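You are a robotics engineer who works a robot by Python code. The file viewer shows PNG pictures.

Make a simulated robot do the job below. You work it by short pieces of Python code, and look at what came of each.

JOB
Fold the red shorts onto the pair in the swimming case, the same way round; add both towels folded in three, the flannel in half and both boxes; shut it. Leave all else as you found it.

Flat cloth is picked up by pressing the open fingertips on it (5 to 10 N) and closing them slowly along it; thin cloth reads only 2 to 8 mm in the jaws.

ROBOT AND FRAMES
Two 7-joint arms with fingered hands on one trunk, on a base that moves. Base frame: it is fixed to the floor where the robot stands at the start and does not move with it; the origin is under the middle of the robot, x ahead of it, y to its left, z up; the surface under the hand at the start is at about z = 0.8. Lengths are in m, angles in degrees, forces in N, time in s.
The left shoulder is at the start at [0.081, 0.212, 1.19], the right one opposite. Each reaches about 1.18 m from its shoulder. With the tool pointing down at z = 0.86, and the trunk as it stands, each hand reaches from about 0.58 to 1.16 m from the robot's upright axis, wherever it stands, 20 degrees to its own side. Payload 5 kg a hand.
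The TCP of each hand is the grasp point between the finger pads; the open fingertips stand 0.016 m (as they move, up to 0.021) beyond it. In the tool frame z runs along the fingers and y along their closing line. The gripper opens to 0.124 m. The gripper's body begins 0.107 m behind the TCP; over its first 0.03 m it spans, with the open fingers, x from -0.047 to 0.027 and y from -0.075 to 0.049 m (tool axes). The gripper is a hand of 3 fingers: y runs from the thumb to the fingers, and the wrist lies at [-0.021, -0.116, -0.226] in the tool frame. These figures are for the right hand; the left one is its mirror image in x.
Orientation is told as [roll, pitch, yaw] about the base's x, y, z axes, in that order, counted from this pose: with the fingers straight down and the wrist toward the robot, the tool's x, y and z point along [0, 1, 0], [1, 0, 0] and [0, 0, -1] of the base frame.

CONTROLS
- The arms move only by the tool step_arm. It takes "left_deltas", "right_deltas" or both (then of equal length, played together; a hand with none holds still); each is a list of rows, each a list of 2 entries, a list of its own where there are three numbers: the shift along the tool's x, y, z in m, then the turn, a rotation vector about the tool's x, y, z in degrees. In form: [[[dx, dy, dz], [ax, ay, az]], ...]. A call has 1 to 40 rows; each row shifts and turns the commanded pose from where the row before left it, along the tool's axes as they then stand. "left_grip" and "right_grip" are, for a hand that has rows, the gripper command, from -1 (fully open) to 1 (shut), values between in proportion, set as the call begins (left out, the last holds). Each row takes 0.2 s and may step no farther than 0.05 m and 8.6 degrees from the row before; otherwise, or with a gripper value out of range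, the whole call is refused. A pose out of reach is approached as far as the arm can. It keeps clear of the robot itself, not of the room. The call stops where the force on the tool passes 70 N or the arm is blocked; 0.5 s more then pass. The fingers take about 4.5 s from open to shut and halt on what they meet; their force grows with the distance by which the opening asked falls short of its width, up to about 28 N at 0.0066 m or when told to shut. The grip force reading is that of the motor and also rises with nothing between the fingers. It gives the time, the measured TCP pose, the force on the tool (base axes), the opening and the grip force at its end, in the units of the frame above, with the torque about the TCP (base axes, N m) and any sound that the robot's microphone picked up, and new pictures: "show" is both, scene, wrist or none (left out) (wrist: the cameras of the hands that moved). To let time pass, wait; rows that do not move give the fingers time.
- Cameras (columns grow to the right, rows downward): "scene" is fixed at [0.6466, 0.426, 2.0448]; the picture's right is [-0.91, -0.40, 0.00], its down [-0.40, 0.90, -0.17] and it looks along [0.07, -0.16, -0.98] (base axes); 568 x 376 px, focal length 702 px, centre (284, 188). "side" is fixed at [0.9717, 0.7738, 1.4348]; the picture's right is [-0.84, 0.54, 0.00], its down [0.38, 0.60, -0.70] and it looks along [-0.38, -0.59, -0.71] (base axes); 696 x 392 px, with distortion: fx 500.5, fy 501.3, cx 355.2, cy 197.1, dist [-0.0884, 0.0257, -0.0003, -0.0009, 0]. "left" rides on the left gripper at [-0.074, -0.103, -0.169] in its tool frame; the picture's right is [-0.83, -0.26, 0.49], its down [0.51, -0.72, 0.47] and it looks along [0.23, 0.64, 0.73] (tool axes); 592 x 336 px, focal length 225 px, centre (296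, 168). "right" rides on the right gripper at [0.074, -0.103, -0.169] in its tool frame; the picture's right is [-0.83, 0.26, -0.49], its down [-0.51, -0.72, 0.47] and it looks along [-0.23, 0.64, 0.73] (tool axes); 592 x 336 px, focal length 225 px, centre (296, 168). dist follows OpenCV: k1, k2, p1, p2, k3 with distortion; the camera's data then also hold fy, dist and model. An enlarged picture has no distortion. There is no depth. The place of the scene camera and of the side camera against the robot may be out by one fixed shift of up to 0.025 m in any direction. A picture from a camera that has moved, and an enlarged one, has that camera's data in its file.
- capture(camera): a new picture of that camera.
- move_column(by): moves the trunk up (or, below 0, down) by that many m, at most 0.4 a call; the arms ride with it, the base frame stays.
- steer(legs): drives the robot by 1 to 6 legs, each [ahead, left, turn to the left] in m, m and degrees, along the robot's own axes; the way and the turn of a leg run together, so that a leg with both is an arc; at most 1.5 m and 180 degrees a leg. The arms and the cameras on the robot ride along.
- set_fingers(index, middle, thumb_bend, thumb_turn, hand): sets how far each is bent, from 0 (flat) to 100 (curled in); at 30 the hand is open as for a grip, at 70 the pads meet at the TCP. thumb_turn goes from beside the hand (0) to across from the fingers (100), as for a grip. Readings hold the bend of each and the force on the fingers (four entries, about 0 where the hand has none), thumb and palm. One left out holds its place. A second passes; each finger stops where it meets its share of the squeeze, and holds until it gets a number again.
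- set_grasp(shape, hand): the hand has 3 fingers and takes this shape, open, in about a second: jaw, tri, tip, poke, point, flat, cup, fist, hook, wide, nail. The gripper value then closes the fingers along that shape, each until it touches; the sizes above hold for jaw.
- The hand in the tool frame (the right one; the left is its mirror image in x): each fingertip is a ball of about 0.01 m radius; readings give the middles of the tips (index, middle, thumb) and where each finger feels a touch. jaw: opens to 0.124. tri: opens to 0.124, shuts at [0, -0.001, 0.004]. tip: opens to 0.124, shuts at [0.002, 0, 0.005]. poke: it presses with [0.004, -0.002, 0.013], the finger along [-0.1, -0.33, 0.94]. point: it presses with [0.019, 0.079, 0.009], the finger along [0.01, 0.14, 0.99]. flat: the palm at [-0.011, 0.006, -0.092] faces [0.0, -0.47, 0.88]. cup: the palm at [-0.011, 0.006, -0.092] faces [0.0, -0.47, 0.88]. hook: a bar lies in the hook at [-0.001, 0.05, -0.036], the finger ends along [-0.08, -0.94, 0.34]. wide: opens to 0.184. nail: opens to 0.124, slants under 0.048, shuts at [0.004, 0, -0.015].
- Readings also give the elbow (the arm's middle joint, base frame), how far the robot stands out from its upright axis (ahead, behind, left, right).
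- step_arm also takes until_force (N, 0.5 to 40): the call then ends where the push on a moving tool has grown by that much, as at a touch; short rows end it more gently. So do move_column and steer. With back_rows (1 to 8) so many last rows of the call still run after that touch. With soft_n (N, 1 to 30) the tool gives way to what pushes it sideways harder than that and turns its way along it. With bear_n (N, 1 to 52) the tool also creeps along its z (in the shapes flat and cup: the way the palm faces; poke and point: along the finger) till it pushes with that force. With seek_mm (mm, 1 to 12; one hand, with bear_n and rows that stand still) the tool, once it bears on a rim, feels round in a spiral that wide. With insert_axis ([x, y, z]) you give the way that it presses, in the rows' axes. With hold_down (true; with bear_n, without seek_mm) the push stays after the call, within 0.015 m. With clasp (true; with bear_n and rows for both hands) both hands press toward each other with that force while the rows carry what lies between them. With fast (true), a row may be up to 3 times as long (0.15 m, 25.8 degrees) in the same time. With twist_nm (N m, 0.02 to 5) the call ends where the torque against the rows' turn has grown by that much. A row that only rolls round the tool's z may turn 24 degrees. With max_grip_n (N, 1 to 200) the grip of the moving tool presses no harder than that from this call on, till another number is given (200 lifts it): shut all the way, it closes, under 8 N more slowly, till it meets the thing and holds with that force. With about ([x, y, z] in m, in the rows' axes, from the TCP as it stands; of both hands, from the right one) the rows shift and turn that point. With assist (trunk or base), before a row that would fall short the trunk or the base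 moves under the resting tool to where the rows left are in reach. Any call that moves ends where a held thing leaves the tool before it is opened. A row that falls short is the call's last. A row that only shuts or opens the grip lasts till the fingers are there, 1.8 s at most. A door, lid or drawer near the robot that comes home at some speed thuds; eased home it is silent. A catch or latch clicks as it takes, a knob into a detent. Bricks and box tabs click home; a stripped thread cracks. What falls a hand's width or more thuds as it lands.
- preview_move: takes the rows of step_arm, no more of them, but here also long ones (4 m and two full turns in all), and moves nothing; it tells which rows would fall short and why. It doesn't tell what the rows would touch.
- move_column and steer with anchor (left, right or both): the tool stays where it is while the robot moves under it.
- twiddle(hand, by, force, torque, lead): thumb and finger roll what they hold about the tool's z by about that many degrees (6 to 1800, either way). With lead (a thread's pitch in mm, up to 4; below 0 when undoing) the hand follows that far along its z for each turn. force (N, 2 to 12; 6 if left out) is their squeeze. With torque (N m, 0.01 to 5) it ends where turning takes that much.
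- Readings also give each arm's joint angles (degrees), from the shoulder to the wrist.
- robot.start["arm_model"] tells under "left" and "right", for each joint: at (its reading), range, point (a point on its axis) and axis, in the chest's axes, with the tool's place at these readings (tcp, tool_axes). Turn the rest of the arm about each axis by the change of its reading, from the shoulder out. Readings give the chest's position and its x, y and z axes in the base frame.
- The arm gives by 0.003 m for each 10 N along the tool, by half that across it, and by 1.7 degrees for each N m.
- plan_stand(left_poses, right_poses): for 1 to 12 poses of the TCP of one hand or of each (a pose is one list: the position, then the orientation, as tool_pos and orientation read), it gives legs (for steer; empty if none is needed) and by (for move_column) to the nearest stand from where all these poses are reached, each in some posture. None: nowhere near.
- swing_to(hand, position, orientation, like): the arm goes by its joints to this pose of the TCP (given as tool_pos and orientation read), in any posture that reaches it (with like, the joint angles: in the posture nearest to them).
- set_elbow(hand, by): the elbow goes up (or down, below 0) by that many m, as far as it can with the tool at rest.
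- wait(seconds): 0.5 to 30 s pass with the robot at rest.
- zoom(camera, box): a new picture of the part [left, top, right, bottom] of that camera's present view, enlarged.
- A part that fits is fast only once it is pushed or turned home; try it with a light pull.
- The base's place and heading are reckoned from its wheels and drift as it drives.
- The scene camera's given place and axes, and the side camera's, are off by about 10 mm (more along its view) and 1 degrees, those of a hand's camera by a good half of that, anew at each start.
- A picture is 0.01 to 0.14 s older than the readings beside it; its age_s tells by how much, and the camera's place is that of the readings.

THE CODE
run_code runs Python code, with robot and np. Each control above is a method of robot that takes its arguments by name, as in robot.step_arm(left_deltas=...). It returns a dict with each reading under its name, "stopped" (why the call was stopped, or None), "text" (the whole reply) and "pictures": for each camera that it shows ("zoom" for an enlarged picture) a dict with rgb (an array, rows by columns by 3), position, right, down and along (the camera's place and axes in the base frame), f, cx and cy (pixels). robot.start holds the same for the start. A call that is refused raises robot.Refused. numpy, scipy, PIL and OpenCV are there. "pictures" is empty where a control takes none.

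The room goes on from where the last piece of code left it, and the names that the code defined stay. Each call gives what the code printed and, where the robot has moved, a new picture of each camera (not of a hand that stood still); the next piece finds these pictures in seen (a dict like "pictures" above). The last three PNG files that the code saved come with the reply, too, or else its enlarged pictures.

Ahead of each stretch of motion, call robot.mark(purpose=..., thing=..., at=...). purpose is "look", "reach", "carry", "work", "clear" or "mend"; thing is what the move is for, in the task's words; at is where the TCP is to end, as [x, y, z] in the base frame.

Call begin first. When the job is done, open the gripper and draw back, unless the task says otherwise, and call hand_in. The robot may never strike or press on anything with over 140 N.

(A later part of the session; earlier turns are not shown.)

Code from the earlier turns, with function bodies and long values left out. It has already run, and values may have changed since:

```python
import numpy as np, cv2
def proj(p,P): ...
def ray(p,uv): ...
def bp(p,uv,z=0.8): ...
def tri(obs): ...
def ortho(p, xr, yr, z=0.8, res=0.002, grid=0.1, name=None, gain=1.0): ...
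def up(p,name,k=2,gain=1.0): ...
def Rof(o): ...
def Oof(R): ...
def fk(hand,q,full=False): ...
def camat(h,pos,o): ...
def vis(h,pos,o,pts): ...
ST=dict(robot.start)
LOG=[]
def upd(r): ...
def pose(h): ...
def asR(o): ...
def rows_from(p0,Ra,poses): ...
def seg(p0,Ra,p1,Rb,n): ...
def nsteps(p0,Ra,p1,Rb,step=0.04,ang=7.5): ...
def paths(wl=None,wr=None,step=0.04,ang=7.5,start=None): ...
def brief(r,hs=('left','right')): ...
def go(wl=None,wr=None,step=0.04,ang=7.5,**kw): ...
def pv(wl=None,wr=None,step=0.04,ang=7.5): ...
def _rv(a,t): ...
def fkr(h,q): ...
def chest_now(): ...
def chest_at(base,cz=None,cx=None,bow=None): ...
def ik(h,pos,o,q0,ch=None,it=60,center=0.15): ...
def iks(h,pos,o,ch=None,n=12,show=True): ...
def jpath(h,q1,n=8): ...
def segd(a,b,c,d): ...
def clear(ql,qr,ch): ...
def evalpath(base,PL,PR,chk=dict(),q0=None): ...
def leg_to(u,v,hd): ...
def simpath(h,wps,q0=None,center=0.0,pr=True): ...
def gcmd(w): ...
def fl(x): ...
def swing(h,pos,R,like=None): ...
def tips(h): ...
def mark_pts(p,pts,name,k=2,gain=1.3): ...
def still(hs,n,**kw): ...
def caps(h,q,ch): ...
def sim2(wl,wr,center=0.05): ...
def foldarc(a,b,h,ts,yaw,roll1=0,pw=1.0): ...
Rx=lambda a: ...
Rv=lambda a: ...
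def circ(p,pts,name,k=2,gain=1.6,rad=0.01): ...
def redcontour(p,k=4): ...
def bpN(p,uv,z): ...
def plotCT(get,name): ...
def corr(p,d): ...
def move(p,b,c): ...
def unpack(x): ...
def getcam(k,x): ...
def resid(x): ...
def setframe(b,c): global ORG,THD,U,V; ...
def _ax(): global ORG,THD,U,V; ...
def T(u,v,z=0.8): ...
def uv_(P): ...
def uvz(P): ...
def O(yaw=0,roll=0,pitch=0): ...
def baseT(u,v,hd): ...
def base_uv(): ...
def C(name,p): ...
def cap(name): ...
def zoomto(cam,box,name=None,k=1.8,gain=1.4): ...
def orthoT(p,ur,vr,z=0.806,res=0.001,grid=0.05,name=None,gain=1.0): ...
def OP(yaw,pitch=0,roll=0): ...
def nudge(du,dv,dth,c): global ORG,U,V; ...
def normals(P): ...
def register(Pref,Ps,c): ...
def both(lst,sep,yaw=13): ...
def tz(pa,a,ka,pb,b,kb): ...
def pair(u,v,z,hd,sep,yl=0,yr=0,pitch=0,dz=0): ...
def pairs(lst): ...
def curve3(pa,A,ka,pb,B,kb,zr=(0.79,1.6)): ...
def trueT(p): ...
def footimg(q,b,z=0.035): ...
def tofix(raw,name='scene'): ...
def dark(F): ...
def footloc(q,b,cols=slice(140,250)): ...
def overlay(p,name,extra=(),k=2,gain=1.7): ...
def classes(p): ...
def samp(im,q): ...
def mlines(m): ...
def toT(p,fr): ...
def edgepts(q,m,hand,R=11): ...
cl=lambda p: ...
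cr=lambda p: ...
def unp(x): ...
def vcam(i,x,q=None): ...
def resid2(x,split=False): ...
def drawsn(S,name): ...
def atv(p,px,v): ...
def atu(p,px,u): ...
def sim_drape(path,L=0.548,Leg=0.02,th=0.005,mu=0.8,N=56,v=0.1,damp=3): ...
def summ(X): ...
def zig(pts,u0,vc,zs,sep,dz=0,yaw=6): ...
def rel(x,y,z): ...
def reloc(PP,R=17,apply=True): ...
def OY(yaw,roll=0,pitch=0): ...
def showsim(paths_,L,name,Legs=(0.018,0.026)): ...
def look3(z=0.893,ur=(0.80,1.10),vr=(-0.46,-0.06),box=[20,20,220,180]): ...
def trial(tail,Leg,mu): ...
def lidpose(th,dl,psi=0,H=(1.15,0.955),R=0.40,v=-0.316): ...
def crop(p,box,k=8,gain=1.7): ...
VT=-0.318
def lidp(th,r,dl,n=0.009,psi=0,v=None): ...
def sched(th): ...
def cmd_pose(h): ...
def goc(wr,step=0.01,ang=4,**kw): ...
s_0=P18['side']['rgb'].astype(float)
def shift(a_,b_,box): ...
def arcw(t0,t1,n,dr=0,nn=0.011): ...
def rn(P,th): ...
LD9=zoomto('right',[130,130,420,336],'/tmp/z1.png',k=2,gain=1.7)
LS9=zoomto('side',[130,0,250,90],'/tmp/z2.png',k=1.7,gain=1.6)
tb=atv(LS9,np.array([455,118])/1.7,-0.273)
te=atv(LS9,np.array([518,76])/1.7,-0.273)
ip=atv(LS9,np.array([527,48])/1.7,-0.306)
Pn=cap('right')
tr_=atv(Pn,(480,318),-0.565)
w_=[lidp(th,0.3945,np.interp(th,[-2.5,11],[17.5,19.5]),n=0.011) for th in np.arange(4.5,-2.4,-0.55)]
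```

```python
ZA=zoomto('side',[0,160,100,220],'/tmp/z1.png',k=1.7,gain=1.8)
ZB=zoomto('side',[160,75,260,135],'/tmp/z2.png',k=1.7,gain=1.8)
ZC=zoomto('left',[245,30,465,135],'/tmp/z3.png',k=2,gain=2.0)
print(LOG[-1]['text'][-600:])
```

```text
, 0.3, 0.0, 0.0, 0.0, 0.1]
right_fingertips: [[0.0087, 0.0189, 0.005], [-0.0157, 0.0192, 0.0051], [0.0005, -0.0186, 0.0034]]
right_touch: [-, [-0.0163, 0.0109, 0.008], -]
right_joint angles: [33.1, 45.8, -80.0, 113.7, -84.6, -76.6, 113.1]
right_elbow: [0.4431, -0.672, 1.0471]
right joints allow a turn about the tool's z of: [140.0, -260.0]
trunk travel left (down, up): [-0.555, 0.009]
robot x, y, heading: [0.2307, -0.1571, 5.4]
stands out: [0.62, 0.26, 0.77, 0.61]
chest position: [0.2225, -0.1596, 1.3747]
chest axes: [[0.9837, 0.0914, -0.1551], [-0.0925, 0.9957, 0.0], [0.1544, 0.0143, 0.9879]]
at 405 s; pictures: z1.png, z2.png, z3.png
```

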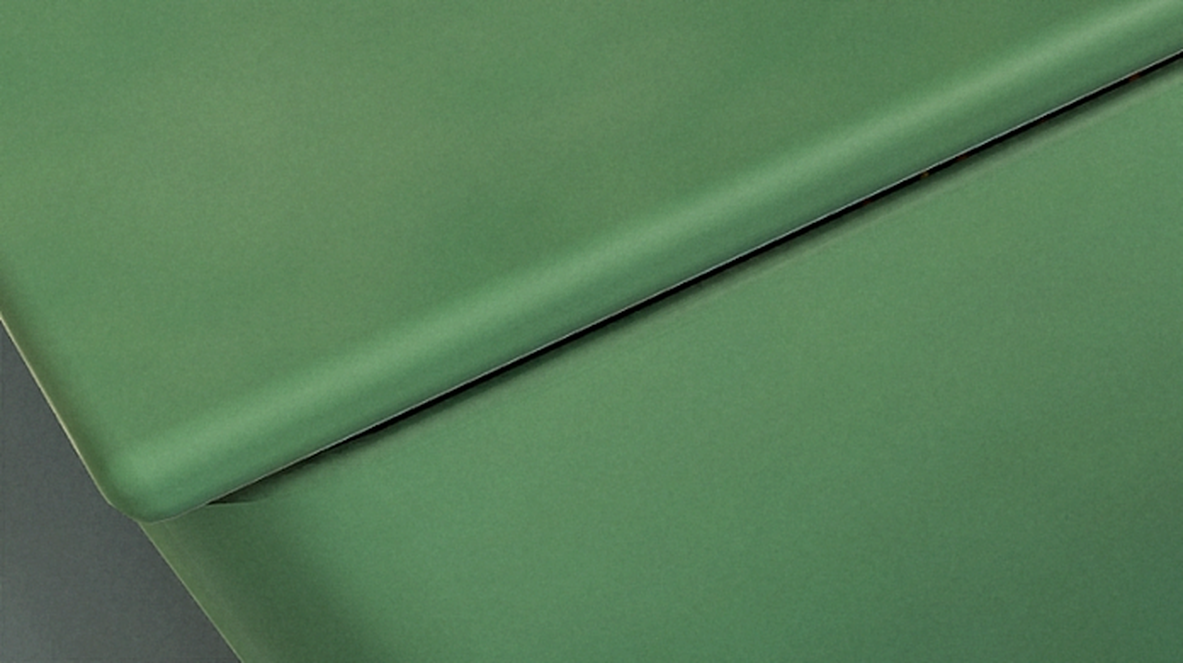

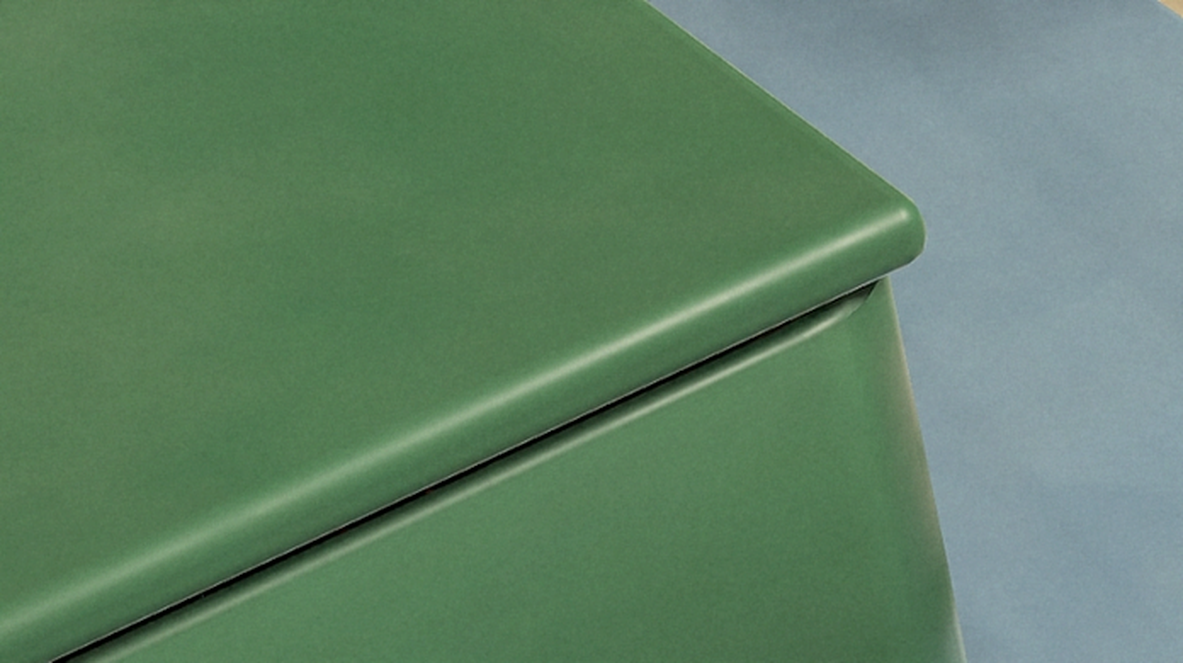

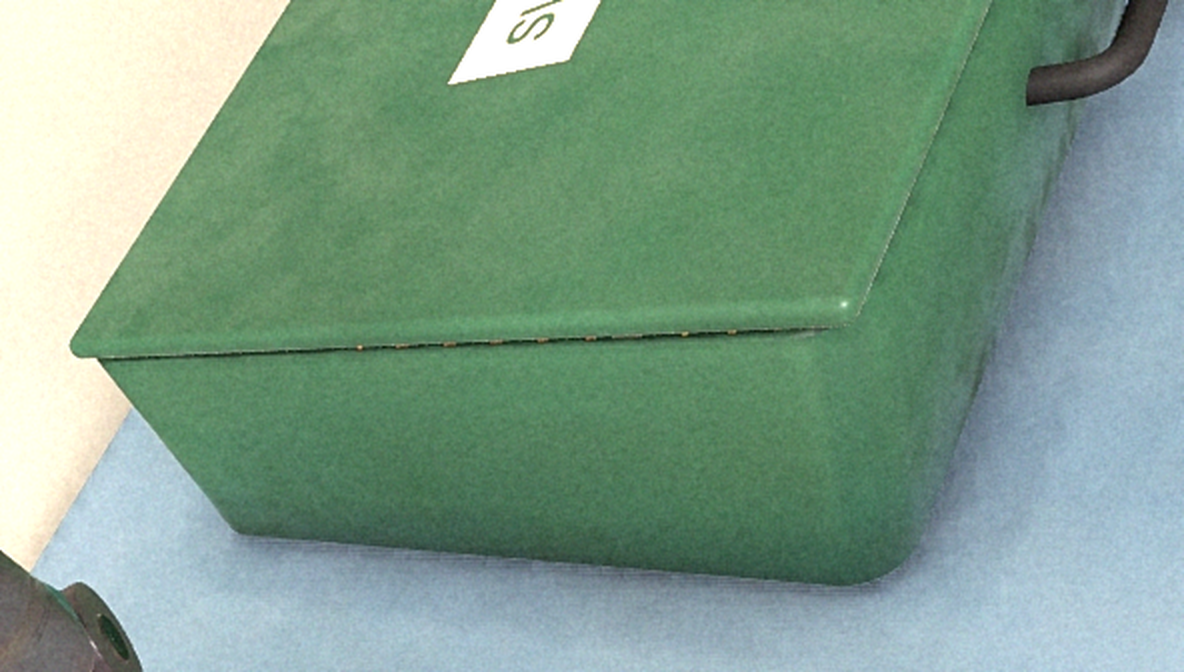

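```python
pc_,Rc_=cmd_pose('right')
robot.mark(purpose='work',thing='lid of the swimming case',at=fl(pc_-[0,0,0.004]))
r=goc([(pc_-np.array([0,0,0.009]),Rc_)],step=0.0015,until_force=8)
ZB2=zoomto('side',[160,75,260,135],'/tmp/z2.png',k=1.7,gain=1.8)
print('lid corner shift px',shift(ZB['rgb'].astype(float),ZB2['rgb'].astype(float),(430,70,600,200)))
print([l for l in r['text'].split('\n') if 'sound' in l.lower() or 'click' in l.lower() or 'thud' in l.lower()])
print('sounds in log:',[(q_.get('time'),l) for q_ in LOG for l in q_['text'].split('\n') if any(w in l.lower() for w in('sound','click','thud','heard','crack'))])
```

```text
t 407.4 stopped: stopped in row 7 (right hand): the force on the tool changed by as much as was asked; the commanded pose now lies on the row's line, as far along as the tool got
  right [0.7936, -0.2081, 0.9476] uv [ 0.751 -0.317] [-0.2, -74.9, 9.2] F [-0.6, -0.5, 6.2] w 0.0182 g 0.0 elb [0.442, -0.6701, 1.0449] q [32.8, 45.6, -79.9, 113.2, -85.5, -76.8, 113.4]
  base [0.2308, -0.1571, 5.4] chest [0.2222, -0.1597, 1.3747]
   ["right joints allow a turn about the tool's z of: [140.0, -260.0]", "stopped in row 7 (right hand): the force on the tool changed by as much as was asked; the commanded pose now lies on the row's line, as far along as the tool got"]
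  ff [2.2, 3.7, 0.0, 0.0, 0.0, 0.0] [[0.008, 0.0124, 0.0099], [-0.0155, 0.0125, 0.0104], None]
lid corner shift px [-0.04  0.52]
[]
sounds in log: []
at 407 s; pictures: scene, side, z2.png
```

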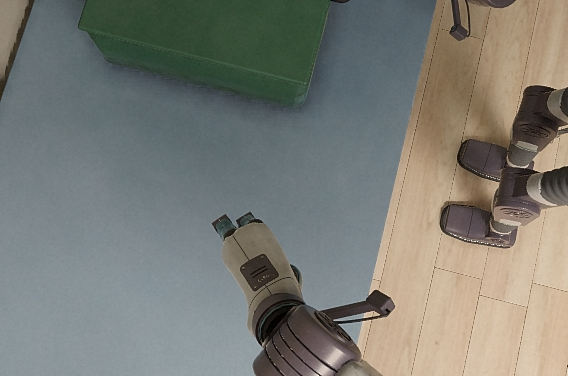

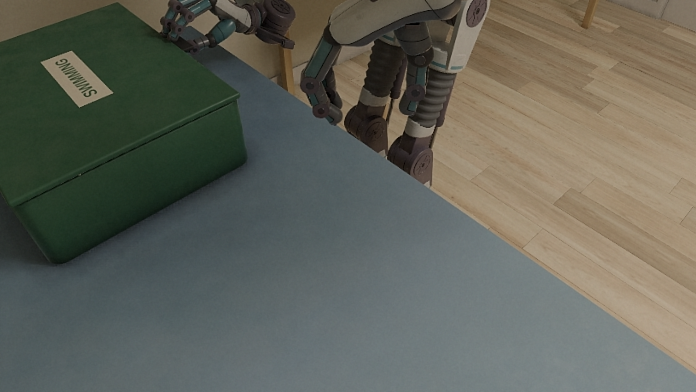

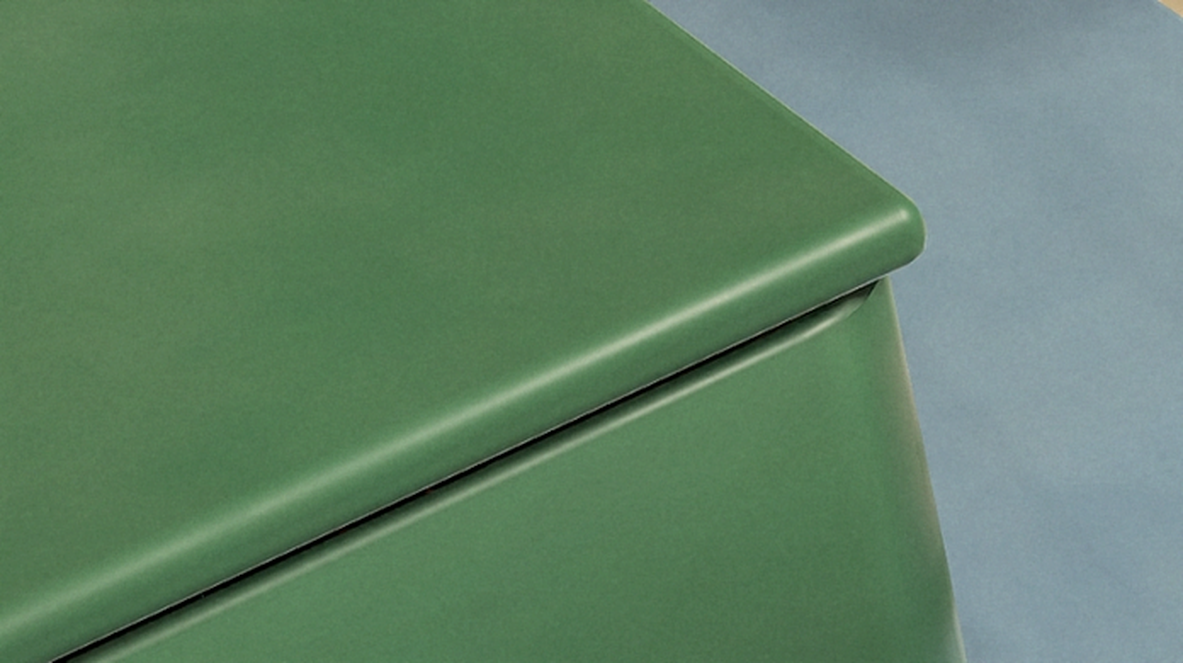

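```python
wa=[(T(0.744,VT,0.955),OP(0,-74.5)),(T(0.705,VT-0.01,0.958),OP(0,-73))]
wb=[(T(0.675,-0.45,0.99),OY(-6,0,-64)),(T(0.66,-0.64,1.04),OY(-14,0,-50))]
print(robot.preview_move(**paths(None,wa+wb,0.03,6,start={'right':cmd_pose('right')}))['text'])
simpath('right',wa+wb)
robot.mark(purpose='clear',thing='swimming case',at=fl(wb[-1][0]))
r=goc(wa,step=0.008,ang=4,right_grip=gcmd(0.034))
pL=pose('left')
r=go([pL,pL],wb,step=0.028,ang=5,right_grip=-1,left_grip=-1)
zoomto('side',[0,0,330,280],'/tmp/z2.png',k=1.6,gain=1.5)
print('case shift px',shift(s_0,cap('side')['rgb'].astype(float),(35,235,100,290)),shift(s_0,cap('side')['rgb'].astype(float),(210,135,265,185)))
```

```text
every row is in reach
right fingertips at the last pose, as now bent (base frame): [[0.769, -0.534, 1.051], [0.767, -0.557, 1.052], [0.743, -0.54, 1.025]]
   right [ 33.  46. -80. 115. -85. -77. 112.] err 0.000 marg 29 elb [ 0.33 -0.72] 1.05
   right [ 30.  49. -81. 119. -86. -79. 111.] err 0.000 marg 25 elb [ 0.31 -0.74] 1.06
   right [ 28.  65. -78. 131. -73. -80. 112.] err 0.000 marg 13 elb [ 0.26 -0.82] 1.16
   right [ 31.  92. -73. 137. -50. -70. 125.] err 0.000 marg 7 elb [ 0.19 -0.87] 1.36
t 409.7 stopped: None
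  right [0.7503, -0.2258, 0.9598] uv [ 0.705 -0.328] [0.4, -73.0, 8.2] F [0.1, -0.1, -0.2] w 0.034 g 0.1 elb [0.417, -0.6949, 1.056] q [29.3, 49.2, -79.9, 119.8, -85.6, -78.3, 110.4]
  base [0.2308, -0.1571, 5.4] chest [0.2229, -0.1593, 1.3745]
   ["right joints allow a turn about the tool's z of: [140.0, -250.0]"]
  ff [0.1, 0.0, 0.1, 0.0, 0.1, 0.0] None
t 413.3 stopped: None
  left [0.7156, 0.3441, 1.08] uv [0.758 0.24 ] [0.0, 0.2, -33.1] F [-0.2, 0.4, -0.1] w 0.1185 g 0.0 elb [0.2059, 0.5331, 1.37] q [73.7, 91.1, -73.4, 115.0, 98.3, -46.7, -19.5]
  right [0.7542, -0.5407, 1.0404] uv [ 0.661 -0.64 ] [0.0, -49.9, -4.9] F [0.2, 0.0, -0.1] w 0.1181 g 0.0 elb [0.3232, -0.844, 1.362] q [28.1, 92.3, -70.0, 136.9, -50.4, -70.2, 125.0]
  base [0.2307, -0.1571, 5.4] chest [0.2227, -0.1594, 1.3744]
   ["left joints allow a turn about the tool's z of: [170.0, -160.0]", "right joints allow a turn about the tool's z of: [100.0, -160.0]"]
case shift px [-0.16  0.1 ] [-0.03 -0.17]
at 413 s; pictures: scene, right, left, side, z2.png
```

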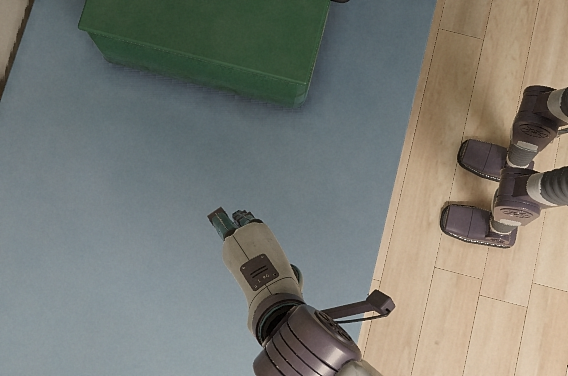

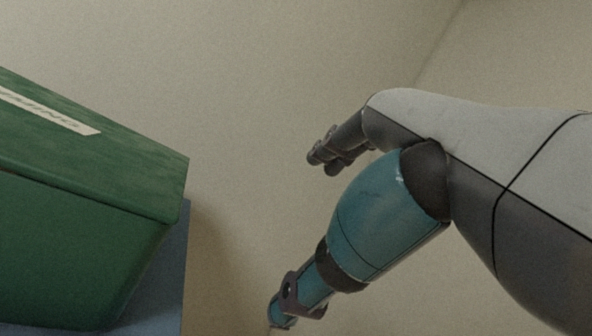

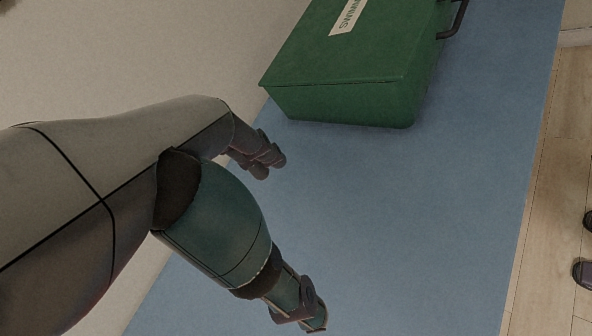

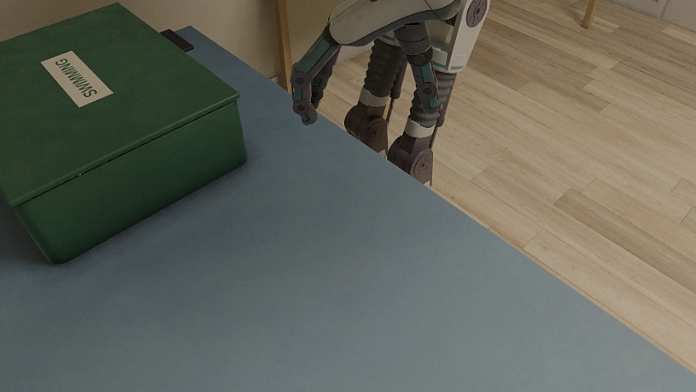

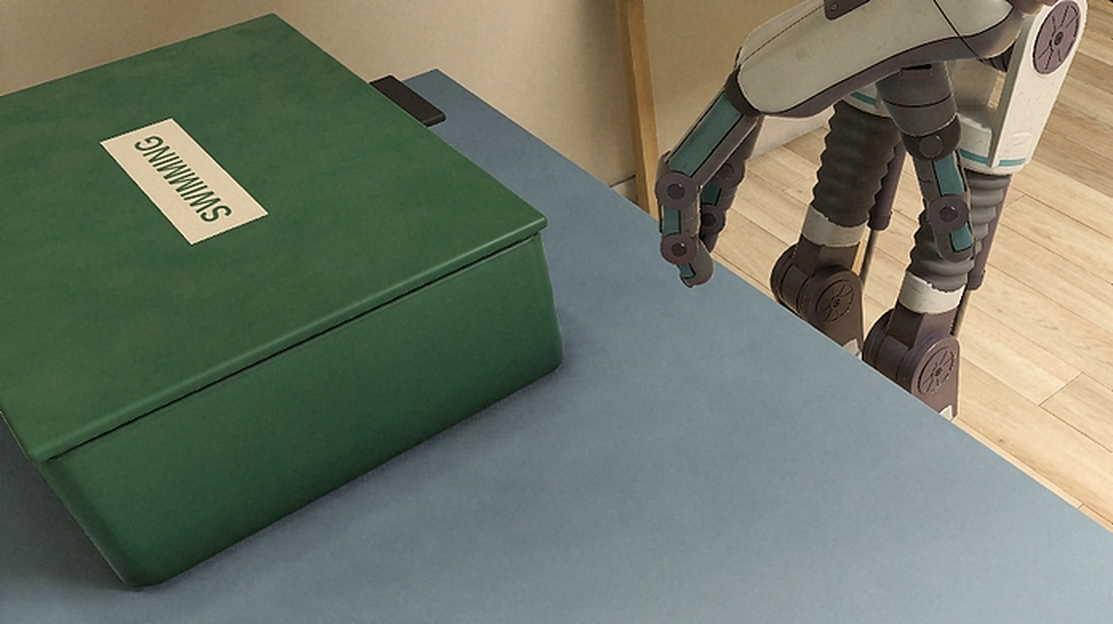

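Request:
hand_in()

```text
Handed in.
```

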